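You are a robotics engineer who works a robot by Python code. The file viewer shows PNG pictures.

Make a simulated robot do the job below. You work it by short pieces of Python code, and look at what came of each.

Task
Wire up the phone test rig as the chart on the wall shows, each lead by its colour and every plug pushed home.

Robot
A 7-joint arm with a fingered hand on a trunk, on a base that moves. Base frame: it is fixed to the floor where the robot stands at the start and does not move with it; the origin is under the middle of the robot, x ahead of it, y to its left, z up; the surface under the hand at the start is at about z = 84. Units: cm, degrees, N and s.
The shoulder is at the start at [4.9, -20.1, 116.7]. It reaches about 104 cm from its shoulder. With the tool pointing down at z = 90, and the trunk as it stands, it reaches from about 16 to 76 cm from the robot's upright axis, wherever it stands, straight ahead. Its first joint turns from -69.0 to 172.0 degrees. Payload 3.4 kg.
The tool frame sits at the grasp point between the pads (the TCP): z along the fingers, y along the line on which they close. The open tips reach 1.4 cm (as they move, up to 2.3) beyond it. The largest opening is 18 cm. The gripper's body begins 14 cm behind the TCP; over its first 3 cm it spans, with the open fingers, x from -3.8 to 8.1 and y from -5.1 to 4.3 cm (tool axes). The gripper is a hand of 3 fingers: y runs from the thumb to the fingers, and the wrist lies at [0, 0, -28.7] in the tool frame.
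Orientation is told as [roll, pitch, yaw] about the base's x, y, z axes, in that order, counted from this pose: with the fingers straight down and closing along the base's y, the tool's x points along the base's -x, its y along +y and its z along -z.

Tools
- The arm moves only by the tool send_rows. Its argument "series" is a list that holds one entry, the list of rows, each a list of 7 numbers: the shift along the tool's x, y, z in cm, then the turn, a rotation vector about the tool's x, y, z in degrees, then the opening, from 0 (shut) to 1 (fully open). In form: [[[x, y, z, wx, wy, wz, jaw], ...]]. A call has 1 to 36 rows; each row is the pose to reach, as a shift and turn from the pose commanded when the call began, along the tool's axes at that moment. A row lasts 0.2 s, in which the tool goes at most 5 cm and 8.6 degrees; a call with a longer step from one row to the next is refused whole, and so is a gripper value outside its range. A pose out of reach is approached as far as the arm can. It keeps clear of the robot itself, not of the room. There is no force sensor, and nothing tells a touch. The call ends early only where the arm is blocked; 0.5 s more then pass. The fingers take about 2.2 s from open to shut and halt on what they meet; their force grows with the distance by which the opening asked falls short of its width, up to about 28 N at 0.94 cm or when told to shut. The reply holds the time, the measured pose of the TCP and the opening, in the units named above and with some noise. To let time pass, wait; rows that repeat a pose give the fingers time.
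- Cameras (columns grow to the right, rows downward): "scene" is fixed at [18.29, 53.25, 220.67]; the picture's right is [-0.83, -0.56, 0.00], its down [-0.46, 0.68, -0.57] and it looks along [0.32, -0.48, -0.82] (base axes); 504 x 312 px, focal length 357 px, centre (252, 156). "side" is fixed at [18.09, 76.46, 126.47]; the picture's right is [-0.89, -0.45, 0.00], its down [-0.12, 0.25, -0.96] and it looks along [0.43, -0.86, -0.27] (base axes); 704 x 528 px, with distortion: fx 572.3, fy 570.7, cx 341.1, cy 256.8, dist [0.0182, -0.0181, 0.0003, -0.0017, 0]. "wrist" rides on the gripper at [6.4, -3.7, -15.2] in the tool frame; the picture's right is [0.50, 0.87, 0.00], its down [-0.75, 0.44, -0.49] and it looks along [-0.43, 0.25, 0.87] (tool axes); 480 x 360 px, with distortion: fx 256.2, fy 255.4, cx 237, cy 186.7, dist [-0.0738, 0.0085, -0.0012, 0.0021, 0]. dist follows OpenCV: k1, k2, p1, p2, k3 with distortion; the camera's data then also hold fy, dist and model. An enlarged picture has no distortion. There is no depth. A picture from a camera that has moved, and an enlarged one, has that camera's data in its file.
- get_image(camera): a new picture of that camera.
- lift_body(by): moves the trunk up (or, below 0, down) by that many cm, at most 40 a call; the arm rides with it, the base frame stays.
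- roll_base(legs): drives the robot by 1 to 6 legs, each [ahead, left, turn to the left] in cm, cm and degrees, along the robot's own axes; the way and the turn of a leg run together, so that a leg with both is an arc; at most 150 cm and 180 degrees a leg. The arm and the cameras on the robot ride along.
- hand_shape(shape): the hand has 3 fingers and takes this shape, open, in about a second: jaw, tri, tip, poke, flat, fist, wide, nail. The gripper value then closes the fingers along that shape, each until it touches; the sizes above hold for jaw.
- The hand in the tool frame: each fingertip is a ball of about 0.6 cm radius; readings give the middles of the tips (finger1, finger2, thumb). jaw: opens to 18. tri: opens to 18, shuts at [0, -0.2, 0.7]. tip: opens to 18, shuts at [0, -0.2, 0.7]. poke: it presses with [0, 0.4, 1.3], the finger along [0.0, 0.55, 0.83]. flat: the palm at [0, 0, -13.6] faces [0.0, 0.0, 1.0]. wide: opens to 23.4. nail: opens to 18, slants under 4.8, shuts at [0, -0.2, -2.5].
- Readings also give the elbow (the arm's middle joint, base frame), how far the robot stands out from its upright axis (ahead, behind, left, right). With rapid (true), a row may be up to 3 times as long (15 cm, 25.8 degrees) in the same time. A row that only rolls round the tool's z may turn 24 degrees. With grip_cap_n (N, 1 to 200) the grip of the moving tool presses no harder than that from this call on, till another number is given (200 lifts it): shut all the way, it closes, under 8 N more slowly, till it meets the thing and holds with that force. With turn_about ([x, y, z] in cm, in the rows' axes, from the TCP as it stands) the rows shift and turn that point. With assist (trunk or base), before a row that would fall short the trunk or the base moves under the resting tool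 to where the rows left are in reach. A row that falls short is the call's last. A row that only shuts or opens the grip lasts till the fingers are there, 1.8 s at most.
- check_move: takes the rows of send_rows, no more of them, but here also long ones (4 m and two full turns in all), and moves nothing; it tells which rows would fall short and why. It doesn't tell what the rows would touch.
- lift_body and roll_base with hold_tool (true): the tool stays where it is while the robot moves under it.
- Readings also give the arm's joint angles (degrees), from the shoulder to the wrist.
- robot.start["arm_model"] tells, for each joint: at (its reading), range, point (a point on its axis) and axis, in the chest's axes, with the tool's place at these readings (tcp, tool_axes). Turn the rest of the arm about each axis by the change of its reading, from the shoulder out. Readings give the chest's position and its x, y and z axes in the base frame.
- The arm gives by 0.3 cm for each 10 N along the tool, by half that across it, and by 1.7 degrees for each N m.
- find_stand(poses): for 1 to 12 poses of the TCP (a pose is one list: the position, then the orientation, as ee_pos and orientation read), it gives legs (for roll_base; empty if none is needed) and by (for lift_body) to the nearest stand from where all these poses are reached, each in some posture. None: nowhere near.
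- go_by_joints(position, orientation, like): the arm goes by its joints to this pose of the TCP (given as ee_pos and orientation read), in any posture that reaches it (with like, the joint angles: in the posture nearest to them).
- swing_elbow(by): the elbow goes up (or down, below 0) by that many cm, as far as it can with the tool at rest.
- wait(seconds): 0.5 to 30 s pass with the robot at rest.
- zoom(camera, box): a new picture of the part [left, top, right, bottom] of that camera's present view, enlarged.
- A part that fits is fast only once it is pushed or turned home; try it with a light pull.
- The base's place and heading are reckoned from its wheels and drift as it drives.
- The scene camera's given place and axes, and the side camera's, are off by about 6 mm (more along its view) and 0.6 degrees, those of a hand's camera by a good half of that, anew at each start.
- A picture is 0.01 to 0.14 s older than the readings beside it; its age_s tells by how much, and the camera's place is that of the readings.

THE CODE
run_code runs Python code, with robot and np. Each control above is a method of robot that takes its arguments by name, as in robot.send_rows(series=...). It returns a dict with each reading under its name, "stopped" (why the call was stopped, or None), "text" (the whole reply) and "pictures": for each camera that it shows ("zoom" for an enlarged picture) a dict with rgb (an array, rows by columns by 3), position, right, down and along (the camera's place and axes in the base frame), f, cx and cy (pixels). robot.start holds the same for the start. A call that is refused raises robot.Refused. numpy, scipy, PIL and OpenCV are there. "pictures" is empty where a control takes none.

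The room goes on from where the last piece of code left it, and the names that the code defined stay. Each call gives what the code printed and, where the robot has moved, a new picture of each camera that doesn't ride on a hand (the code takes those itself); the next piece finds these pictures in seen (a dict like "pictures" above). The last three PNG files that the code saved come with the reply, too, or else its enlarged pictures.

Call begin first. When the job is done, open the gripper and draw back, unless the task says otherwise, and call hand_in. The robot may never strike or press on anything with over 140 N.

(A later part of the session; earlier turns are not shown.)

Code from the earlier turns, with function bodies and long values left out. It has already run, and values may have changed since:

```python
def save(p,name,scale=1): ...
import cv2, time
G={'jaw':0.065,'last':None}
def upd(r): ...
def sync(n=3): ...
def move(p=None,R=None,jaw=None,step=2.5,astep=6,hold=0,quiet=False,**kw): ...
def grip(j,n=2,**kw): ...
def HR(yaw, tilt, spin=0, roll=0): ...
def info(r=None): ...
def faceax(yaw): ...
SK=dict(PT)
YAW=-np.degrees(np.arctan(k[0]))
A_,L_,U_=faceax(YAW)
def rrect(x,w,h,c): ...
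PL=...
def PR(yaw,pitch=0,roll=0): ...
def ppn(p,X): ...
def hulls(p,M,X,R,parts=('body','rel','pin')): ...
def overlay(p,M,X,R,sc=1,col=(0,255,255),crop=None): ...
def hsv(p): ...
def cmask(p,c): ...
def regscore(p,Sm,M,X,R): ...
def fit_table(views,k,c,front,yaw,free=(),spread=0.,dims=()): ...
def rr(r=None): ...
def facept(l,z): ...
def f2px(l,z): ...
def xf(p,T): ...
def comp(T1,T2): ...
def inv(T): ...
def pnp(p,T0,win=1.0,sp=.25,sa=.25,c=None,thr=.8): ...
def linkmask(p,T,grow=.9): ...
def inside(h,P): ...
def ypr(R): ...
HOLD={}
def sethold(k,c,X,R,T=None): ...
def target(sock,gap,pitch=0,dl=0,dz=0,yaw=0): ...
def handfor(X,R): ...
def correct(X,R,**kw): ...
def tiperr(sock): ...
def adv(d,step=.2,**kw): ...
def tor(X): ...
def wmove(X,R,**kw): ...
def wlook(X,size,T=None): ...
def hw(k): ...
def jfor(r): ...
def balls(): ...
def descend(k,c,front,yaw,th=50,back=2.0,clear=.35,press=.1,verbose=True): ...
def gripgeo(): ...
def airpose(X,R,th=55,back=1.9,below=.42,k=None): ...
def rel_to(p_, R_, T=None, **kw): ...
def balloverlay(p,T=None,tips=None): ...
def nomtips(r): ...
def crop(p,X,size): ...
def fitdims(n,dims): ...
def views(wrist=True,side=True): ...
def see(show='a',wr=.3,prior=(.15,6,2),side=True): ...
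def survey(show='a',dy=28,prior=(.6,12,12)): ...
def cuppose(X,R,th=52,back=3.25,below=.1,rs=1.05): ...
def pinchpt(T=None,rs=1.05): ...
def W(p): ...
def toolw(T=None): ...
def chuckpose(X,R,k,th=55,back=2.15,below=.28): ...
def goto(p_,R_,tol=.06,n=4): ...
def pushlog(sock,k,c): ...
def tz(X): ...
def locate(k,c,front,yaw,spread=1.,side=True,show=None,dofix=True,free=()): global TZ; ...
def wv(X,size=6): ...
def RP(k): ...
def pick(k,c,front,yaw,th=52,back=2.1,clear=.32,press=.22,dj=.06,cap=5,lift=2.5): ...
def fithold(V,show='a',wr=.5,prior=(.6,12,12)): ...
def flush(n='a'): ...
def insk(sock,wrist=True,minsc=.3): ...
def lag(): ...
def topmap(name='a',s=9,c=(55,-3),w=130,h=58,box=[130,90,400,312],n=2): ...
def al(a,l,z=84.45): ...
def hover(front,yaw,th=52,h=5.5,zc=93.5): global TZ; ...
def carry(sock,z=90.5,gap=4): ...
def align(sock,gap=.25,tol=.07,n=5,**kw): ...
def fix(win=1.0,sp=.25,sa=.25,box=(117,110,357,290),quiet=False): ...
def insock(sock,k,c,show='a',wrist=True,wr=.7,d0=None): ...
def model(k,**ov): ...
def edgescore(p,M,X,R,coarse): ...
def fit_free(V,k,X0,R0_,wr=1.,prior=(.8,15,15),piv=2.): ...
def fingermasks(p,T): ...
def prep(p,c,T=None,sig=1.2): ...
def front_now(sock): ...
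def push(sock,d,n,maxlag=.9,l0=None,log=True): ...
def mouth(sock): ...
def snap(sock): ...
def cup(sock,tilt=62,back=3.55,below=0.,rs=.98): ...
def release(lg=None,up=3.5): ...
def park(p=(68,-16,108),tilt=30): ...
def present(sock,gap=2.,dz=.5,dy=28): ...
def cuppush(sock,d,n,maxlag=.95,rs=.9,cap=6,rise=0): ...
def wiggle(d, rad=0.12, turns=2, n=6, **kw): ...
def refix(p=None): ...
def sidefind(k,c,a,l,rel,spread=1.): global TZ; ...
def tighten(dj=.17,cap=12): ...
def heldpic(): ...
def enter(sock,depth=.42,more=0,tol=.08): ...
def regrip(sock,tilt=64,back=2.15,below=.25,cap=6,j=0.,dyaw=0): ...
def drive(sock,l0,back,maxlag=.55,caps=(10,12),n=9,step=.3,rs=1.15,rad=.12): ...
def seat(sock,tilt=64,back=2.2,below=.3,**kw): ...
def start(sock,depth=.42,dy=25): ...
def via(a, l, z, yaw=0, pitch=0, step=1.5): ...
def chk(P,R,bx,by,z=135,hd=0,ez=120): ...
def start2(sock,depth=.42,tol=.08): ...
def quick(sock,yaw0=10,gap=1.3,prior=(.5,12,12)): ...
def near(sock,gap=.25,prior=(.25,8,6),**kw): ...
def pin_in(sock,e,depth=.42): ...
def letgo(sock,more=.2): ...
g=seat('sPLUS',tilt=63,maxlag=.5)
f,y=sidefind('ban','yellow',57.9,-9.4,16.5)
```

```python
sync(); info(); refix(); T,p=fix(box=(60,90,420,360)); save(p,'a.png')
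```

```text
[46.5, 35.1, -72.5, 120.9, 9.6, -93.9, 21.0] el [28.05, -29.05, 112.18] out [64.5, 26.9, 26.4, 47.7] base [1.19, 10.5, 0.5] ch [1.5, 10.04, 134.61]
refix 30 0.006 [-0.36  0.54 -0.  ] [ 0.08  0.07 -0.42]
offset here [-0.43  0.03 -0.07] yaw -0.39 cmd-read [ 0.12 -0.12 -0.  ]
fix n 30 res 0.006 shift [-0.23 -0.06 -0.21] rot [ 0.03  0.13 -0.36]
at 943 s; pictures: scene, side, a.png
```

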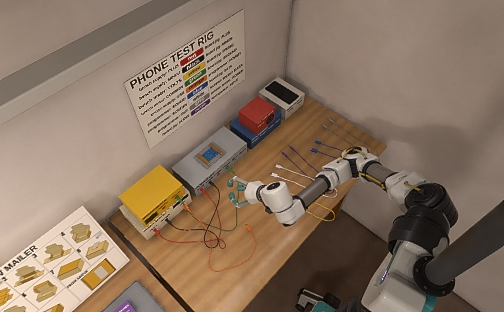

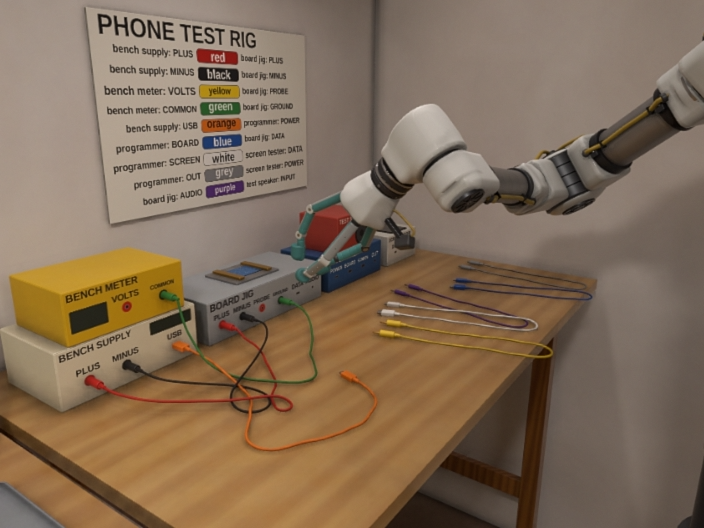

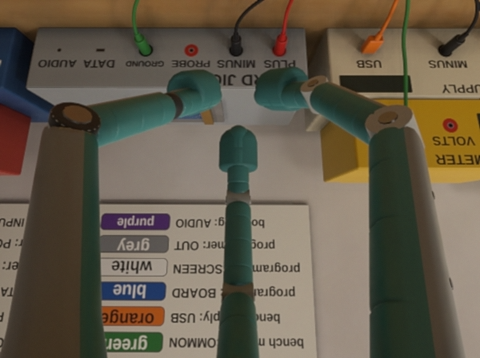

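```python
fR,yR=f,y
f,y=sidefind('ban','yellow',56.5,-4.7,16.5); grip(jfor(1.74),grip_cap_n=200)
hover(f,y,th=48,h=5.5,zc=94); f,y=locate('ban','yellow',f,y,spread=.5)
pick('ban','yellow',f,y,th=48,back=1.9,press=.3,dj=.06,cap=4,lift=1.2); info()
```

```text
side: a,l 56.5 -4.6 rel yaw 16.6 score 1.09
[25.1, 68.6, -72.9, 127.3, -8.1, -51.3, 22.5] el [11.91, -44.26, 119.71] out [54.8, 27.0, 26.4, 63.0] base [1.19, 10.51, 0.5] ch [1.37, 9.77, 134.55]
plug [ 55.1  -12.8   84.47] (a,l 56.4 -4.4) yaw 8.6 score 0.95 {}
centre 0.14 axial 0.50 yaw 0.3 sc 0.74; ez -0.14 down [0.03 0.13 0.31] [0.79 2.7  0.89] [1.64 1.77 1.69]
closed [1.15 0.67 1.09] lifted [1.19 0.63 1.34]
[23.2, 65.7, -74.4, 121.3, -13.2, -48.0, 25.4] el [11.77, -43.27, 117.7] out [54.1, 27.0, 26.4, 62.2] base [1.19, 10.51, 0.5] ch [1.56, 9.79, 134.61]
at 955 s; pictures: scene, side, a.png
```

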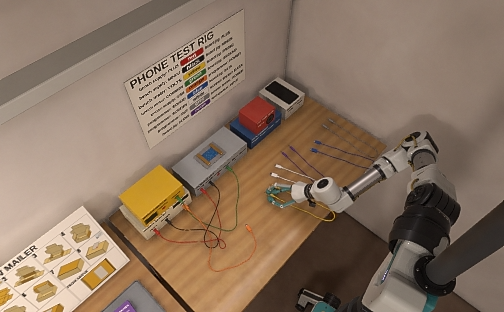

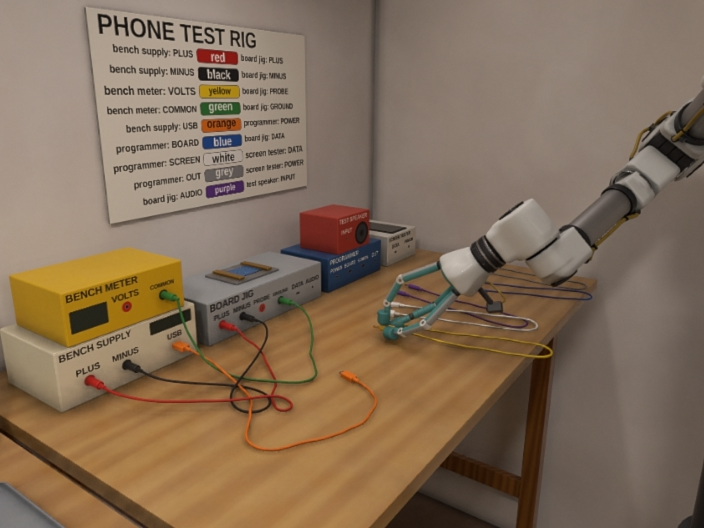

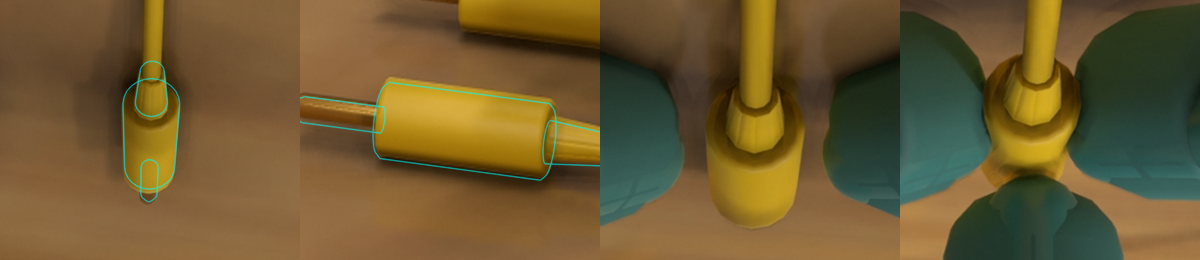

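```python
def lay(a,l,yaw,step=1.5,z0=None):
    X=al(a,l); z=tz(X)+hw(HOLD['k'])*(1 if 'd' in PL[HOLD['k']] else 0)+(PL[HOLD['k']].get('h',0)/2)
    via(a,l,z+.9,yaw=yaw,step=step); via(a,l,z+.15,yaw=yaw,step=.4)
    grip(jfor(RP(HOLD['k'])+.45),grip_cap_n=200); move(G['p']+[0,0,3],step=1,quiet=True)
lay(52,5,32)
f,y=sidefind('ban','yellow',58,-9.6,16.5,spread=1.5)
hover(f,y,th=48,h=5.5,zc=90); f,y=locate('ban','yellow',f,y,spread=.5,show='a')
```

```text
via 52 5 85.364 [1.21 0.94 1.35]
via 52 5 84.614 [1.13 0.65 1.17]
side: a,l 58.1 -10.0 rel yaw -5.2 score 0.44
[26.7, 62.5, -72.8, 126.4, -7.4, -72.6, 34.6] el [13.74, -42.27, 116.77] out [55.8, 27.0, 26.4, 60.9] base [1.19, 10.51, 0.5] ch [1.42, 9.8, 134.82]
plug [ 55.89 -17.97  84.48] (a,l 57.9 -9.4) yaw 8.7 score 1.07 {}
at 963 s; pictures: scene, side, a.png
```

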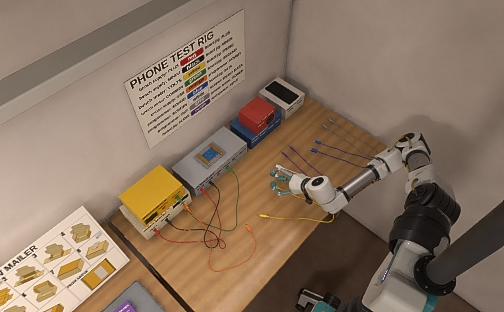

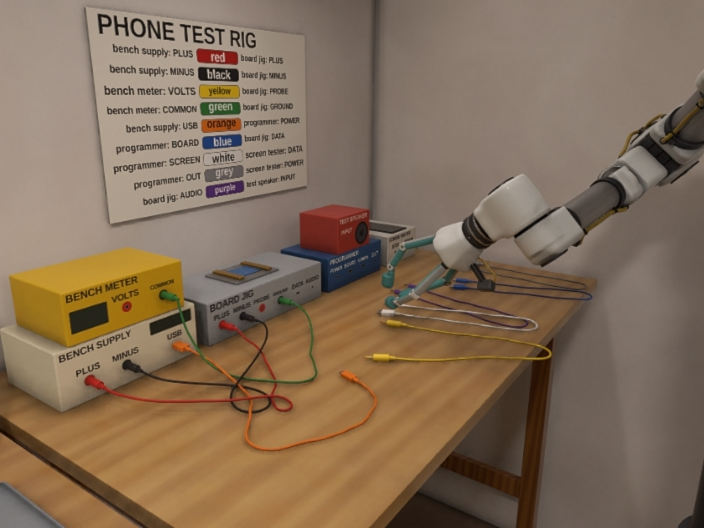

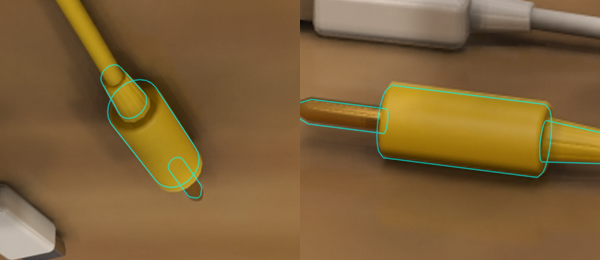

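```python
hover(f,y,th=48,h=4.5,zc=89)
pick('ban','yellow',f,y,th=48,back=1.9,press=.3,dj=.06,cap=4,lift=1.5); im0=G['pics'][-1][:230]
via(64,-2,89.3,yaw=14,step=2.2); via(71.5,3.5,88.6,yaw=10,step=2.); quick('jPROBE',yaw0=10); G['log'].insert(0,im0); flush()
```

```text
[25.3, 74.2, -73.4, 122.8, -9.6, -41.5, 25.8] el [10.17, -45.61, 123.12] out [55.5, 27.0, 26.4, 64.6] base [1.19, 10.51, 0.5] ch [1.41, 9.78, 134.82]
centre 0.10 axial 0.24 yaw 0.1 sc 0.78; ez 0.01 down [ 0.15 -0.18  0.4 ] [0.77 2.68 0.83] [1.74 1.77 1.62]
closed [1.3  0.73 1.13] lifted [1.17 0.81 1.26]
via 64 -2 89.3 [1.21 0.81 1.26]
via 71.5 3.5 88.6 [1.21 0.81 1.26]
  in hand [-0.   -0.   -0.03] [-0.41 -0.08] ypr [10.39 -0.3   0.08] [0.35, 0.37]
  pinch 1.88 behind, 0.21 above axis; top tip 0.99 behind, 1.33 above; lean 46.4
at 980 s; pictures: scene, side, a.png
```

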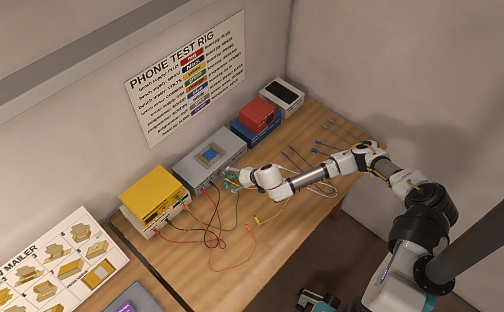

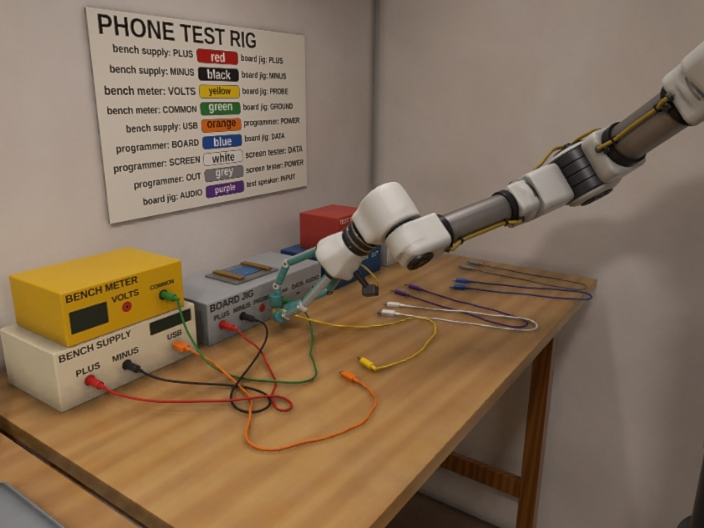

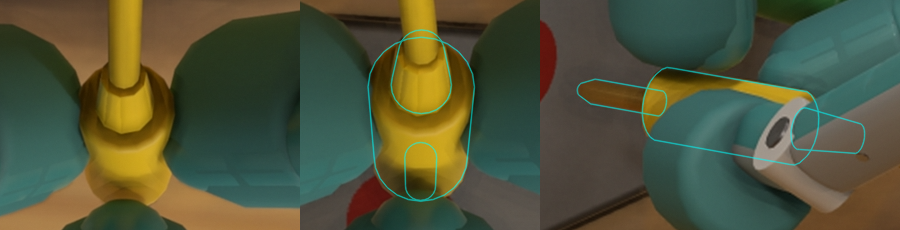

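```python
G['log']=[]; e=near('jPROBE',.3)
if np.abs(e[1:]).max()>.08: e=near('jPROBE',.25)
L0=G['log'][-1:]; pin_in('jPROBE',e,depth=.45); G['log']=L0+G['log']; flush()
```

```text
in hand [-0.04 -0.07 -0.08] [2.68 2.44] ypr [ 2.13  2.52 -0.36] [0.34, 0.16]
  tip depth,left,up [-0.3   0.02  0.01] r [1.21 0.81 1.07]
started [-1.04  0.03  0.09] [1.21 1.2  1.07]
at 989 s; pictures: scene, side, a.png
```

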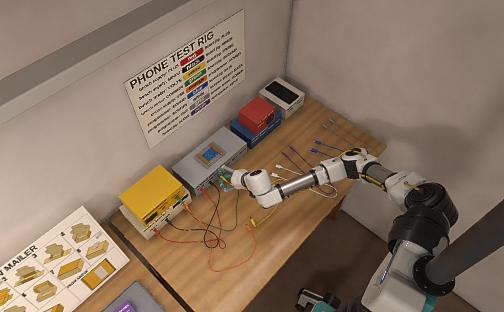

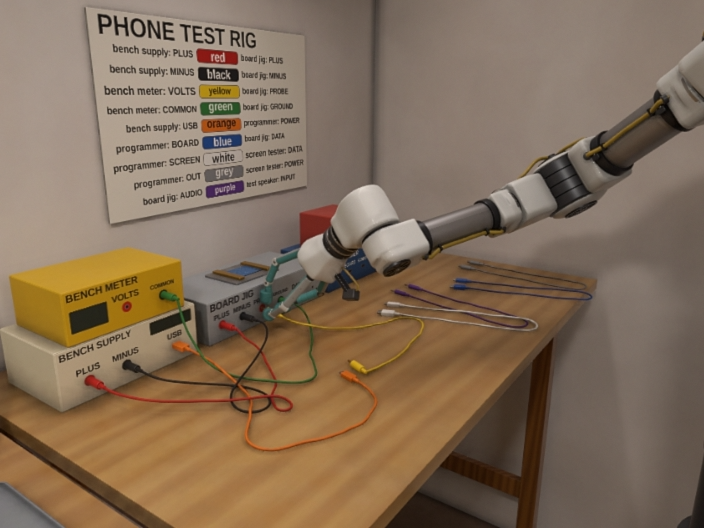

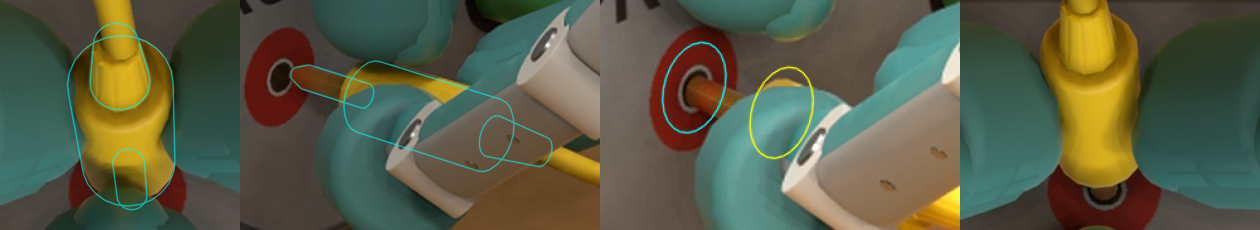

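```python
G['log']=[]; g=insk('jPROBE'); gripgeo(); G['log'].append(mouth('jPROBE')); flush()
```

```text
jPROBE gap 1.29 (depth 0.21) yaw 2.4 pitch 8.2 roll 0.0 off [0.03 0.01] [0.75, 0.25] [1.26, 0.12]
  pinch 1.45 behind, 0.73 above axis; top tip 0.07 behind, 1.78 above; lean 38.1
at 989 s; pictures: a.png
```

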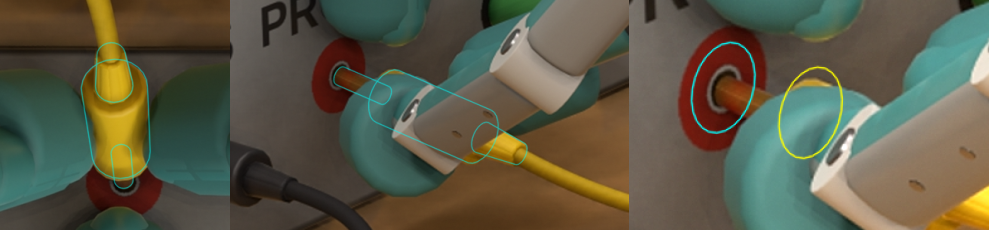

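```python
G['log']=[]; g=letgo('jPROBE',more=0); assert 1.0<g<1.42
g=seat('jPROBE',tilt=63,maxlag=.5); print(g); info()
```

```text
jPROBE gap 1.21 (depth 0.29) yaw 3.1 pitch 9.1 roll -0.0 off [0.04 0.  ] [1.26, 0.39] [1.41, 0.28]
regrip (array([-0.02,  0.05, -0.  ]), 2) [1.25 1.11 0.99]
  gap 0.70 lag [-0.09  0.04  0.05] lz [-0.01 -0.23] [1.21 0.86 0.86]
  gap 0.37 lag [-0.06  0.03  0.  ] lz [-0.02 -0.28] [1.21 0.76 0.86]
  gap 0.24 lag [-0.23  0.01 -0.04] lz [-0.04 -0.32] [1.12 0.89 0.86]
  gap 0.04 lag [-0.33  0.07  0.04] lz [ 0.02 -0.24] [1.08 0.79 1.  ]
  gap -0.35 lag [-0.24  0.1   0.05] lz [ 0.05 -0.23] [1.08 0.79 0.98]
  gap -0.41 lag [-0.48  0.12  0.  ] lz [ 0.07 -0.28] [1.08 0.79 0.94]
  gap -0.53 lag [-0.66  0.15  0.04] lz [ 0.11 -0.24] [1.21 0.77 0.94]
jPROBE gap 0.01 (depth 1.49) yaw -0.1 pitch 0.2 roll -0.0 off [0.05 0.04] [0.97, 0.89] [0.87, 0.98]
0.014635706492868383
[37.2, 38.2, -73.4, 97.7, -19.1, -63.8, 31.0] el [23.58, -30.6, 109.32] out [73.2, 26.9, 26.4, 49.9] base [1.19, 10.51, 0.5] ch [1.57, 9.96, 134.77]
at 1024 s; pictures: scene, side, a.png
```

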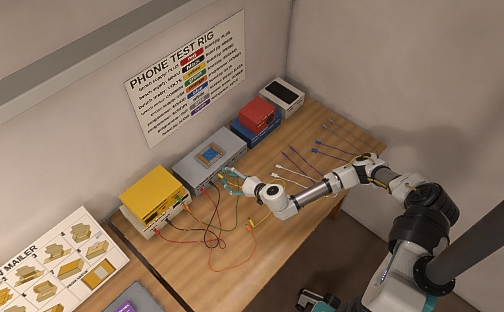

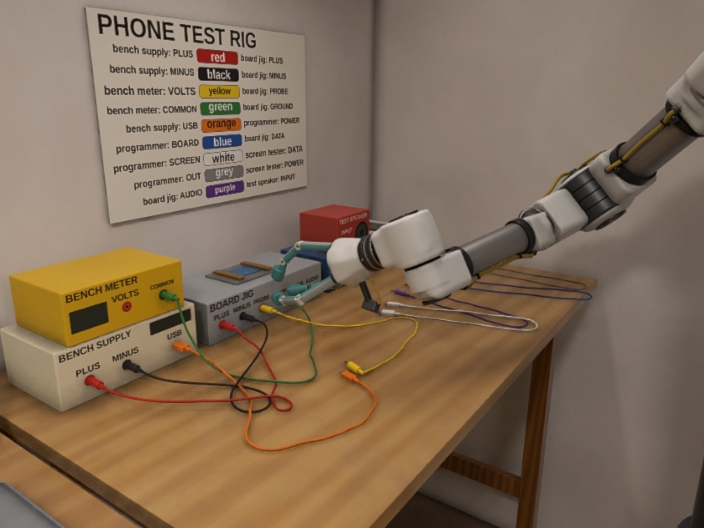

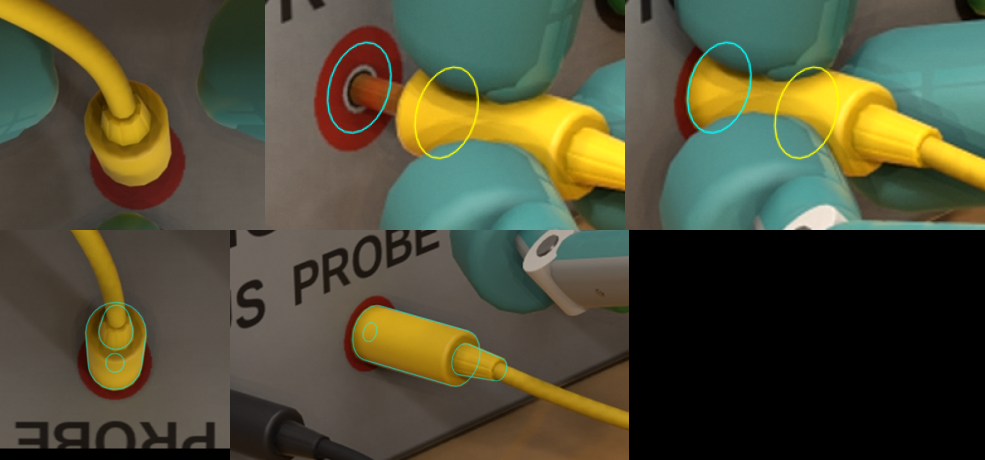

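```python
move(G['p']-A_*2+[0,0,4],quiet=True); park((66,-26,108)); topmap(c=(60,12),w=76,h=44,s=15,box=[140,150,310,290])
```

```text
[57.9, 63.8, -57.6, 115.6, 53.9, -81.1, -4.3] el [21.15, -42.66, 125.62] out [68.1, 27.0, 26.4, 62.3] base [1.19, 10.51, 0.5] ch [1.47, 9.7, 134.74]
at 1028 s; pictures: scene, side, a.png
```

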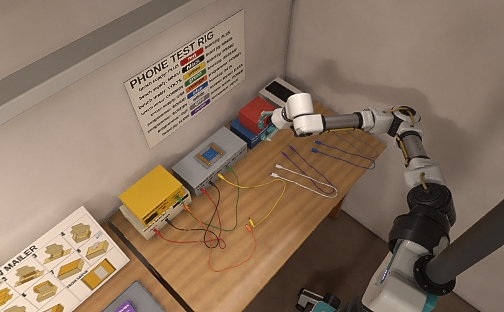

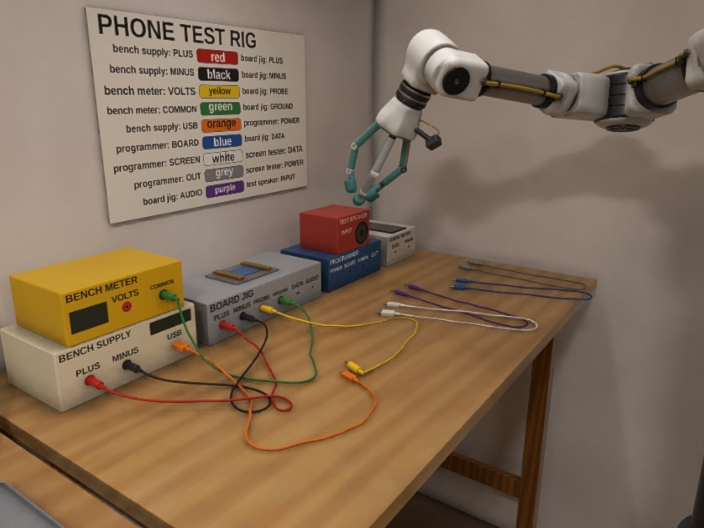

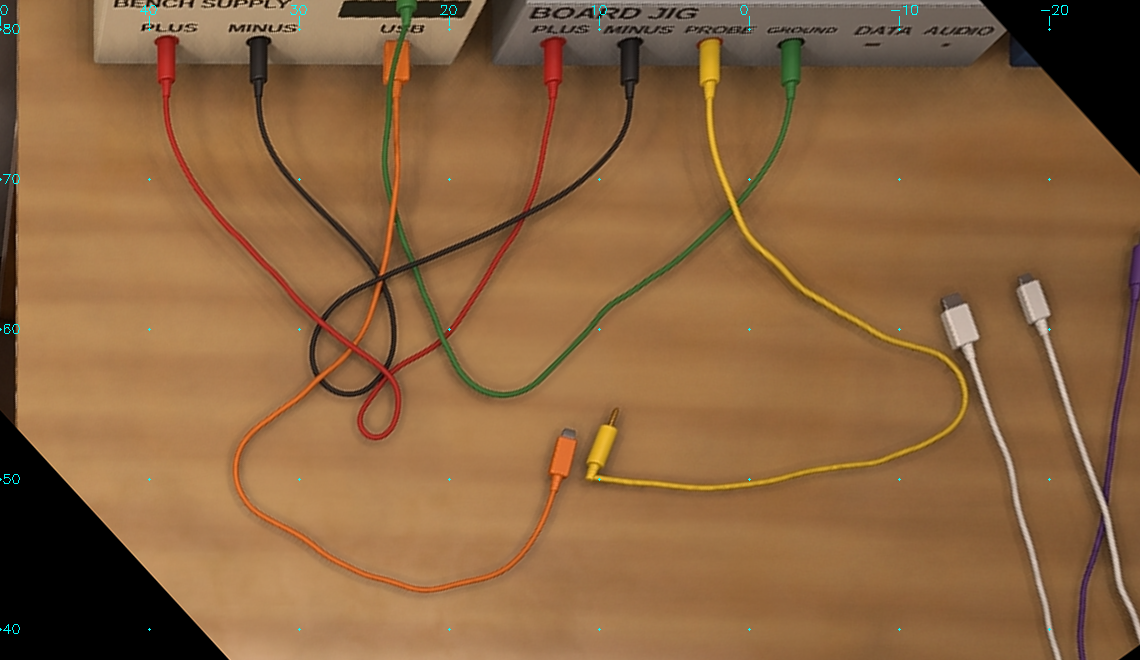

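```python
for t in(48,68): print(chk(SK['mVOLTS']-A_*3.5,HR(YAW,t,-30),1.5,9.8,ez=112))
f,y=sidefind('ban','yellow',53.5,9.3,-20,spread=1.)
move([62,-8,100],HR(YAW-10,42,-30),step=3,quiet=True)
hover(f,y,th=48,h=5.5,zc=93); f,y=locate('ban','yellow',f,y,spread=.5); p1=G['pics']
fo,yo=locate('C','orange',al(52.6,12.2,84.25),YAW-12,spread=.6); save(np.hstack(p1+G['pics']),'a.png')
a_,l_,_=faceax(y); print('orange rel to yellow: along, left',(fo-f)@a_,(fo-f)@l_)
```

```text
(array([ 51.,  -5., -69.,  64.,  -0., -75.,  15.]), np.float64(0.0), array([ 34.,  -4., 112.]))
(array([ 53.,  -0., -90.,  63., -15., -72.,  40.]), np.float64(0.0), array([ 34.,  -7., 112.]))
side: a,l 53.7 9.1 rel yaw -20.2 score 0.89
[39.6, 25.2, -86.9, 115.8, -5.0, -111.6, 47.1] el [26.88, -23.07, 106.56] out [54.4, 26.9, 26.4, 40.2] base [1.19, 10.5, 0.5] ch [1.44, 10.12, 134.67]
plug [54.5   1.07 84.46] (a,l 53.7 9.2) yaw -28.4 score 0.88 {}
plug [54.23  3.84 84.25] (a,l 53.1 11.9) yaw -22.9 score 1.02 {}
orange rel to yellow: along, left -1.5537826750189094 2.3118317798515693
at 1032 s; pictures: scene, side, a.png
```

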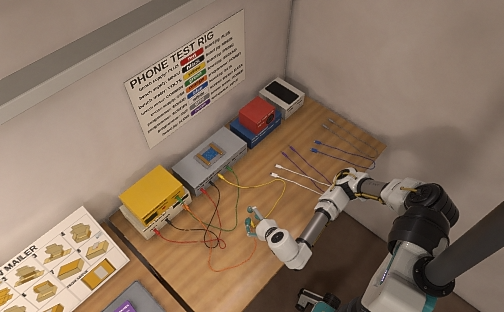

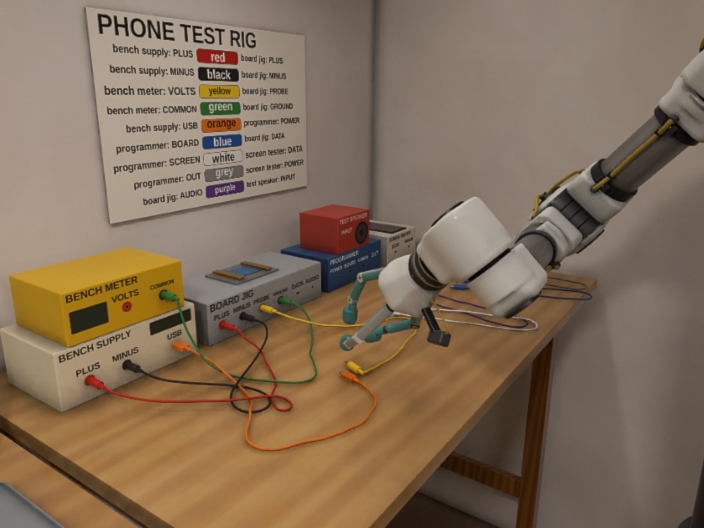

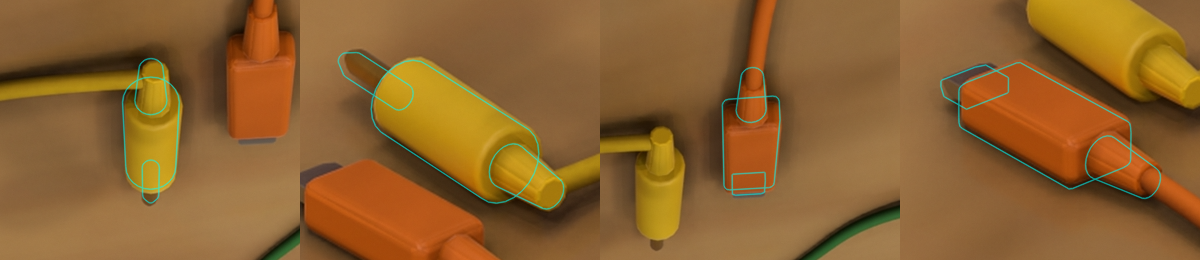

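```python
hover(fo,yo,th=48,h=4.5,zc=89)
pick('C','orange',fo,yo,th=48,back=1.85,clear=.25,press=.3,dj=.07,cap=4,lift=1.5); info()
see(None,wr=.5,prior=(.4,10,10)); gripgeo(); G['log']=[p[:230] for p in G['pics'][-2:]]+[G['im']]; flush()
```

```text
[40.1, 24.7, -90.1, 115.6, -6.1, -107.8, 45.8] el [26.71, -22.93, 106.49] out [54.0, 26.9, 26.4, 39.6] base [1.19, 10.51, 0.5] ch [1.51, 9.99, 134.7]
centre 0.00 axial 0.07 yaw -0.5 sc 0.98; ez 0.02 down [-0.13 -0.04  0.51] [0.87 2.63 0.88] [1.58 1.71 1.59]
closed [1.38 0.71 1.12] lifted [1.25 0.82 1.33]
[38.6, 24.7, -91.1, 111.6, -7.6, -104.0, 47.3] el [25.99, -22.75, 106.05] out [53.8, 26.9, 26.4, 39.7] base [1.19, 10.51, 0.5] ch [1.49, 10.11, 134.63]
  in hand [ 0.08 -0.03 -0.02] [-1.21 -0.99] ypr [-15.14   0.76   0.79] [0.55, 0.04]
  pinch 1.88 behind, 0.41 above axis; top tip 0.94 behind, 1.50 above; lean 47.2
at 1043 s; pictures: scene, side, a.png
```

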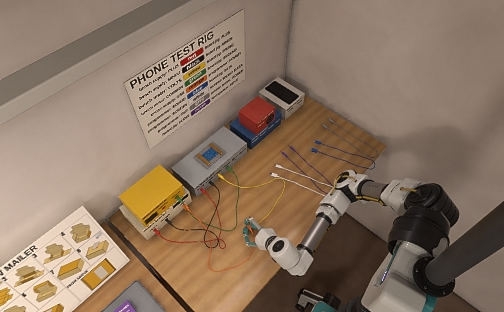

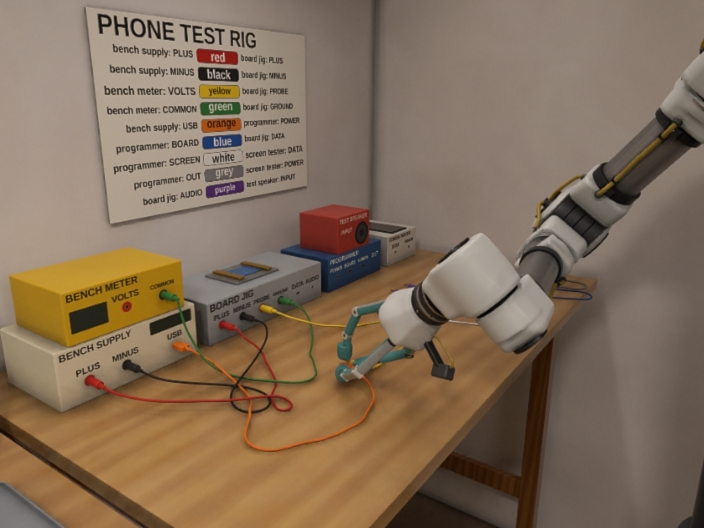

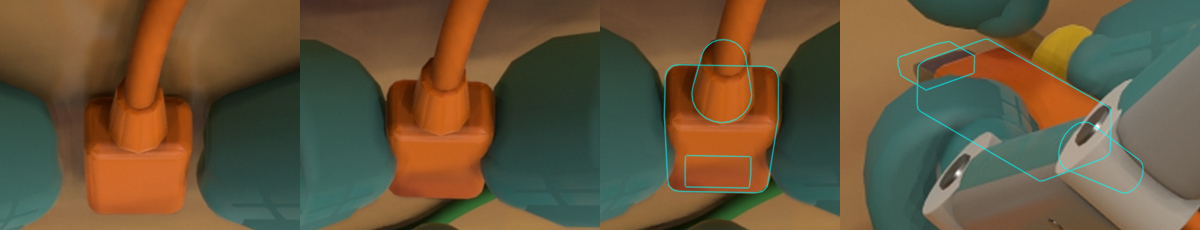

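```python
lay(50.5,17,-8,step=1.2)
hover(f,y,th=48,h=5.,zc=89); f,y=locate('ban','yellow',f,y,spread=.8,show='a')
```

```text
via 50.5 17 85.14200000000001 [1.46 1.07 1.3 ]
via 50.5 17 84.39200000000001 [1.46 1.07 1.3 ]
[39.1, 25.5, -87.2, 115.5, -5.4, -110.5, 47.4] el [26.29, -22.93, 106.65] out [54.2, 26.9, 26.4, 40.4] base [1.19, 10.51, 0.5] ch [1.49, 10.09, 134.64]
plug [54.37  0.54 84.46] (a,l 53.7 8.6) yaw -27.6 score 0.95 {}
at 1051 s; pictures: scene, side, a.png
```

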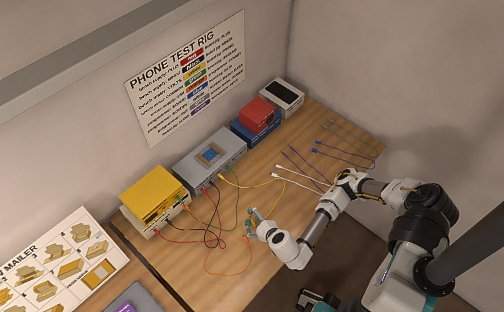

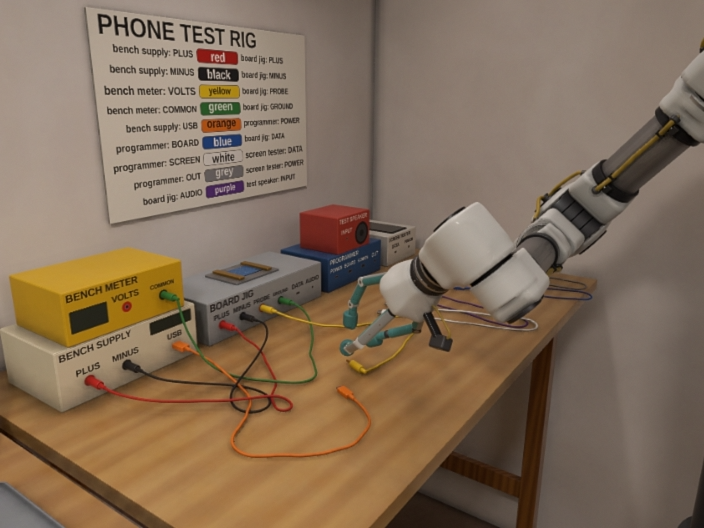

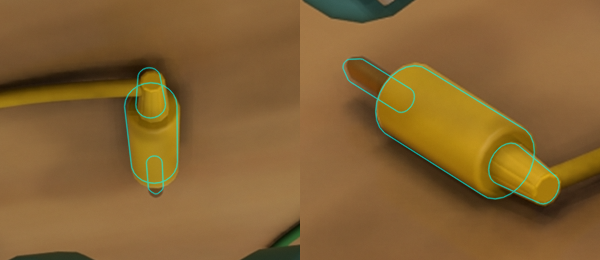

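```python
pick('ban','yellow',f,y,th=48,back=1.85,press=.32,dj=.05,cap=3.5,lift=1.2); ims=[G['pics'][-1][:230]]; t0=G['last']['clock']
via(58,16,88.5,yaw=12,step=2.5); via(66,34,92,yaw=15,step=2.5); ims.append(heldpic()[:230]); quick('mVOLTS',yaw0=8); G['log']=ims+G['log']; flush(); print(G['last']['clock']-t0); info()
```

```text
centre 0.12 axial -0.08 yaw -0.3 sc 1.01; ez -0.04 down [-0.18 -0.1   0.43] [0.91 2.71 0.96] [1.61 1.76 1.52]
closed [1.24 0.96 1.06] lifted [1.27 0.96 1.18]
via 58 16 88.5 [1.19 0.96 1.12]
via 66 34 92 [1.19 0.96 1.12]
  in hand [-0.06 -0.04 -0.06] [-2.97  1.05] ypr [ 9.23 -3.09  0.03] [0.41, 0.07]
  pinch 1.74 behind, 0.27 above axis; top tip 0.89 behind, 1.56 above; lean 49.0
6.7999999999999545
[63.1, 6.8, -85.7, 77.5, 17.9, -73.3, 20.5] el [37.91, -10.76, 117.03] out [78.5, 26.8, 26.4, 28.6] base [1.19, 10.51, 0.5] ch [1.75, 10.26, 134.49]
at 1066 s; pictures: scene, side, a.png
```

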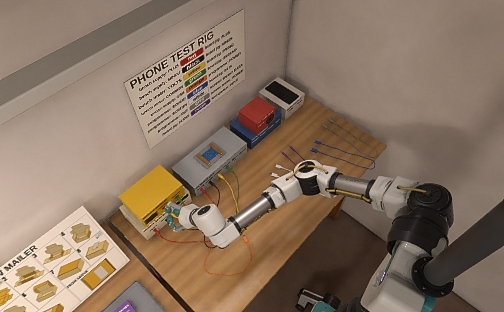

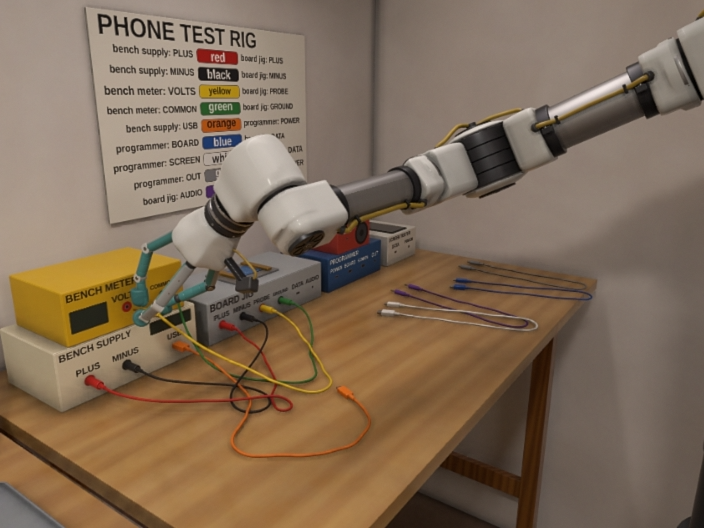

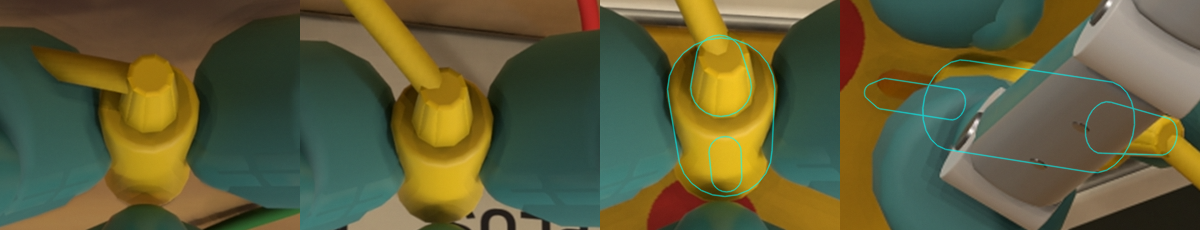

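```python
def nudge(pitch=0,yaw=0,d=(0,0,0),piv=2.6):
    # turn the believed plug about a point piv behind its front
    R=HOLD['R']; P=HOLD['X']-R[:,0]*piv; Rn=R@PR(yaw,pitch); HOLD.update(R=Rn,X=P+Rn[:,0]*piv+Rn@np.array(d,float))
    p,Rt=toolw(G['Tn']); G['plug']=(p+Rt@HOLD['X'],Rt@Rn)
def showfit(V=None,z=1.5):
    V=V or G['V']; k=HOLD['k']
    return np.hstack([cv2.resize(overlay(v,model(k),HOLD['X'],HOLD['R'],1,crop=((240 if v['cam']=='wrist' else 400),230)),None,fx=z,fy=z,interpolation=cv2.INTER_CUBIC) for v in V])
raw=G['V'][1]['rgb']; nudge(3)
h,w=raw.shape[:2]
save(np.hstack([showfit(),cv2.resize(raw[h//2-115:h//2+115,w//2-200:w//2+200],None,fx=1.5,fy=1.5,interpolation=cv2.INTER_CUBIC)]),'a.png')
```

```text
at 1066 s; pictures: a.png
```

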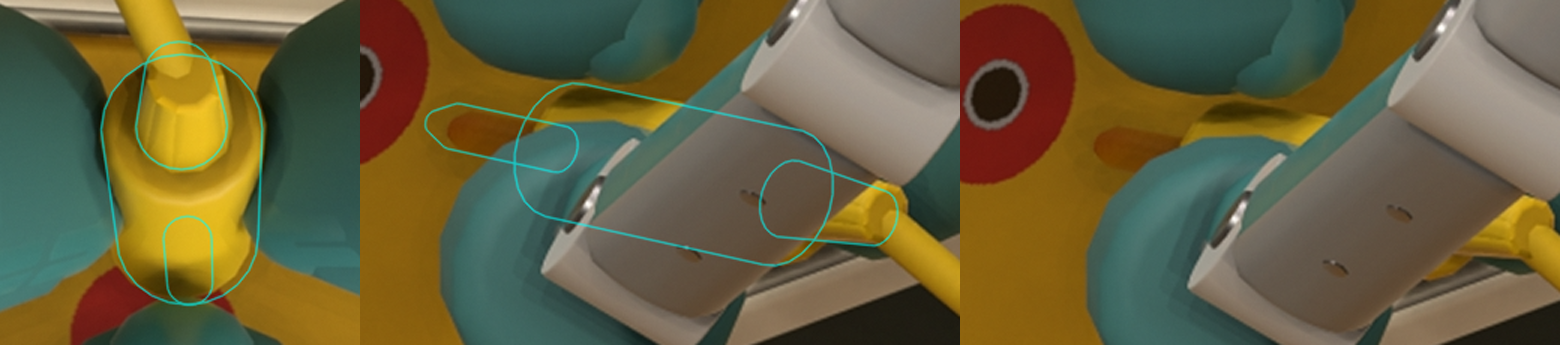

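```python
nudge(-.6); correct(*target('mVOLTS',.22),astep=5); V=views(); G['V']=V; e=tiperr('mVOLTS'); save(np.hstack([showfit(),cv2.resize(mouth('mVOLTS'),None,fx=1.5,fy=1.5)]),'a.png')
```

```text
tip depth,left,up [-0.26 -0.04  0.08] r [1.19 0.96 1.12]
at 1067 s; pictures: scene, side, a.png
```

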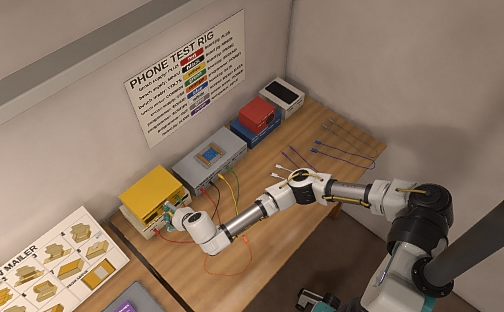

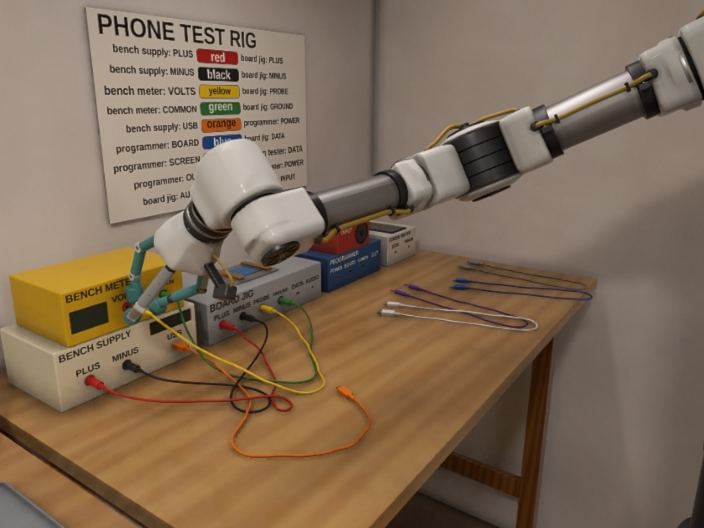

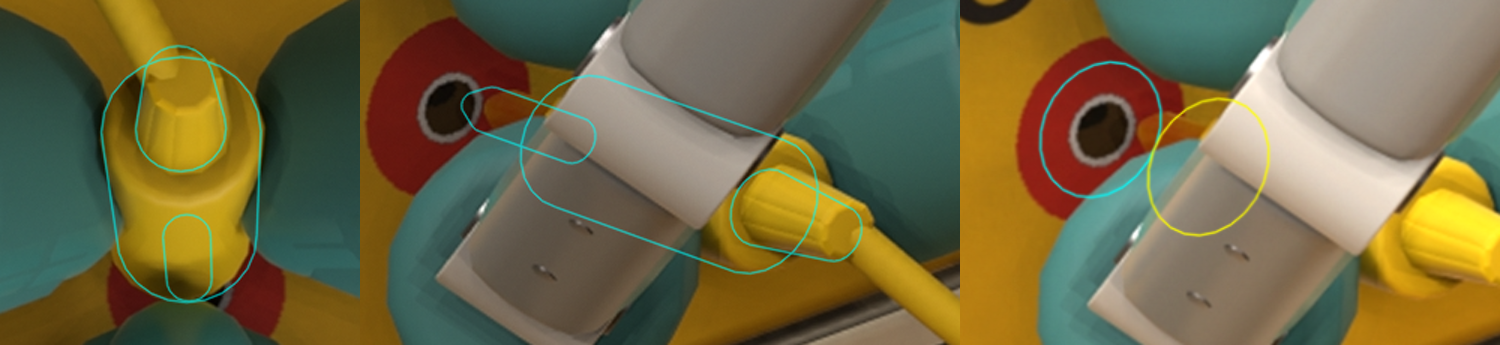

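```python
nudge(d=(-.25,0,0)); e=tiperr('mVOLTS'); e[1]-=.03; pin_in('mVOLTS',e,depth=.45); flush()
```

```text
tip depth,left,up [-0.51 -0.04  0.08] r [1.19 0.96 1.12]
started [-1.18 -0.07 -0.04] [1.19 0.96 1.12]
at 1069 s; pictures: scene, side, a.png
```

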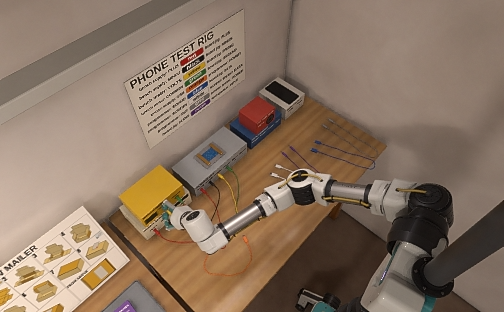

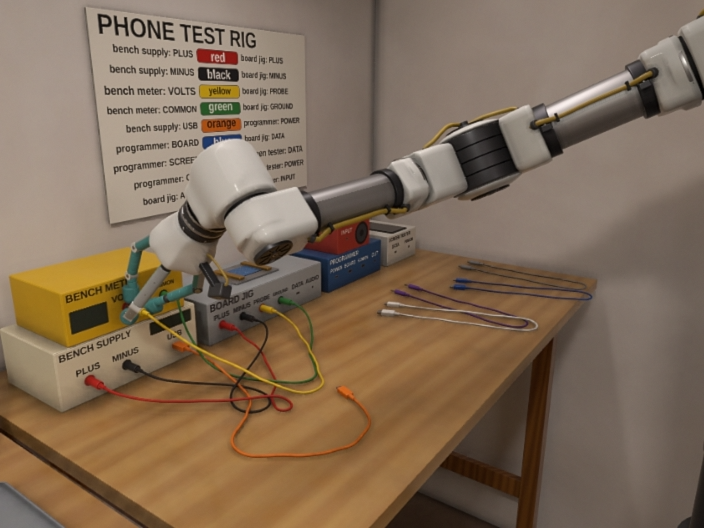

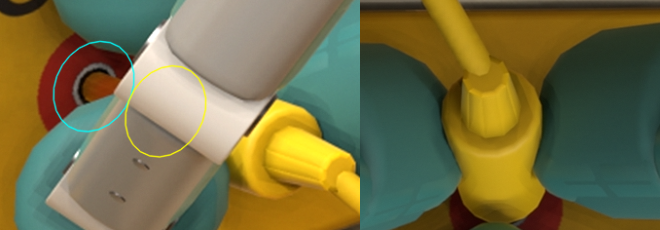

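```python
G['log']=[]; g=letgo('mVOLTS',more=.22); G['log'].append(mouth('mVOLTS')); flush()
```

```text
[-0.87 -0.01  0.04] [1.19 0.78 1.17]
mVOLTS gap 1.10 (depth 0.40) yaw 2.1 pitch 4.2 roll -0.0 off [0.03 0.07] [1.01, 0.28] [0.4, -0.11]
at 1072 s; pictures: scene, side, a.png
```

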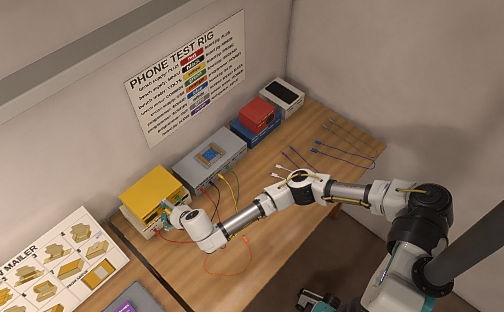

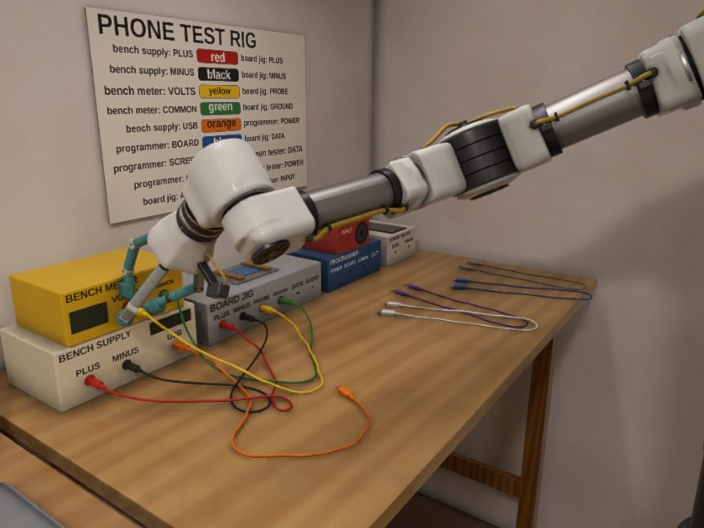

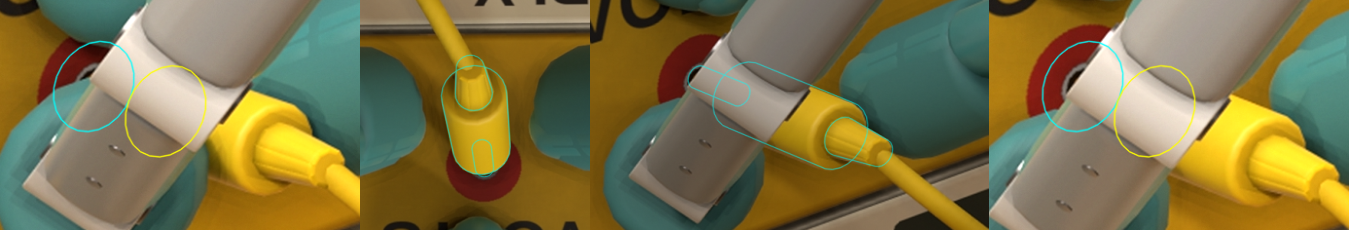

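```python
g=seat('mVOLTS',tilt=67,maxlag=.5); print(g); info()
```

```text
regrip (array([-0.  ,  0.01, -0.05]), 1) [1.38 0.83 0.79]
  gap 0.66 lag [-0.01 -0.01  0.08] lz [-0.15 -0.2 ] [1.45 0.74 0.79]
  gap 0.49 lag [-0.15  0.06  0.05] lz [-0.08 -0.23] [1.28 0.74 0.79]
  gap 0.35 lag [-0.3   0.08  0.05] lz [-0.07 -0.23] [1.35 0.61 0.79]
  gap 0.01 lag [-0.26  0.09  0.11] lz [-0.13 -0.17] [1.35 0.62 0.79]
  gap -0.15 lag [-0.41  0.07  0.07] lz [-0.15 -0.2 ] [1.33 0.62 0.79]
  gap -0.21 lag [-0.65  0.11  0.09] lz [-0.12 -0.19] [1.33 0.63 0.79]
mVOLTS gap -0.02 (depth 1.52) yaw -0.2 pitch 0.6 roll 0.0 off [0.04 0.03] [0.78, 0.7] [0.75, 0.37]
-0.021642838871622327
[60.1, 4.4, -92.7, 78.3, -6.7, -82.3, 38.2] el [36.59, -8.88, 114.81] out [77.2, 26.8, 26.4, 27.4] base [1.19, 10.51, 0.5] ch [1.7, 10.23, 134.55]
at 1103 s; pictures: scene, side, a.png
```

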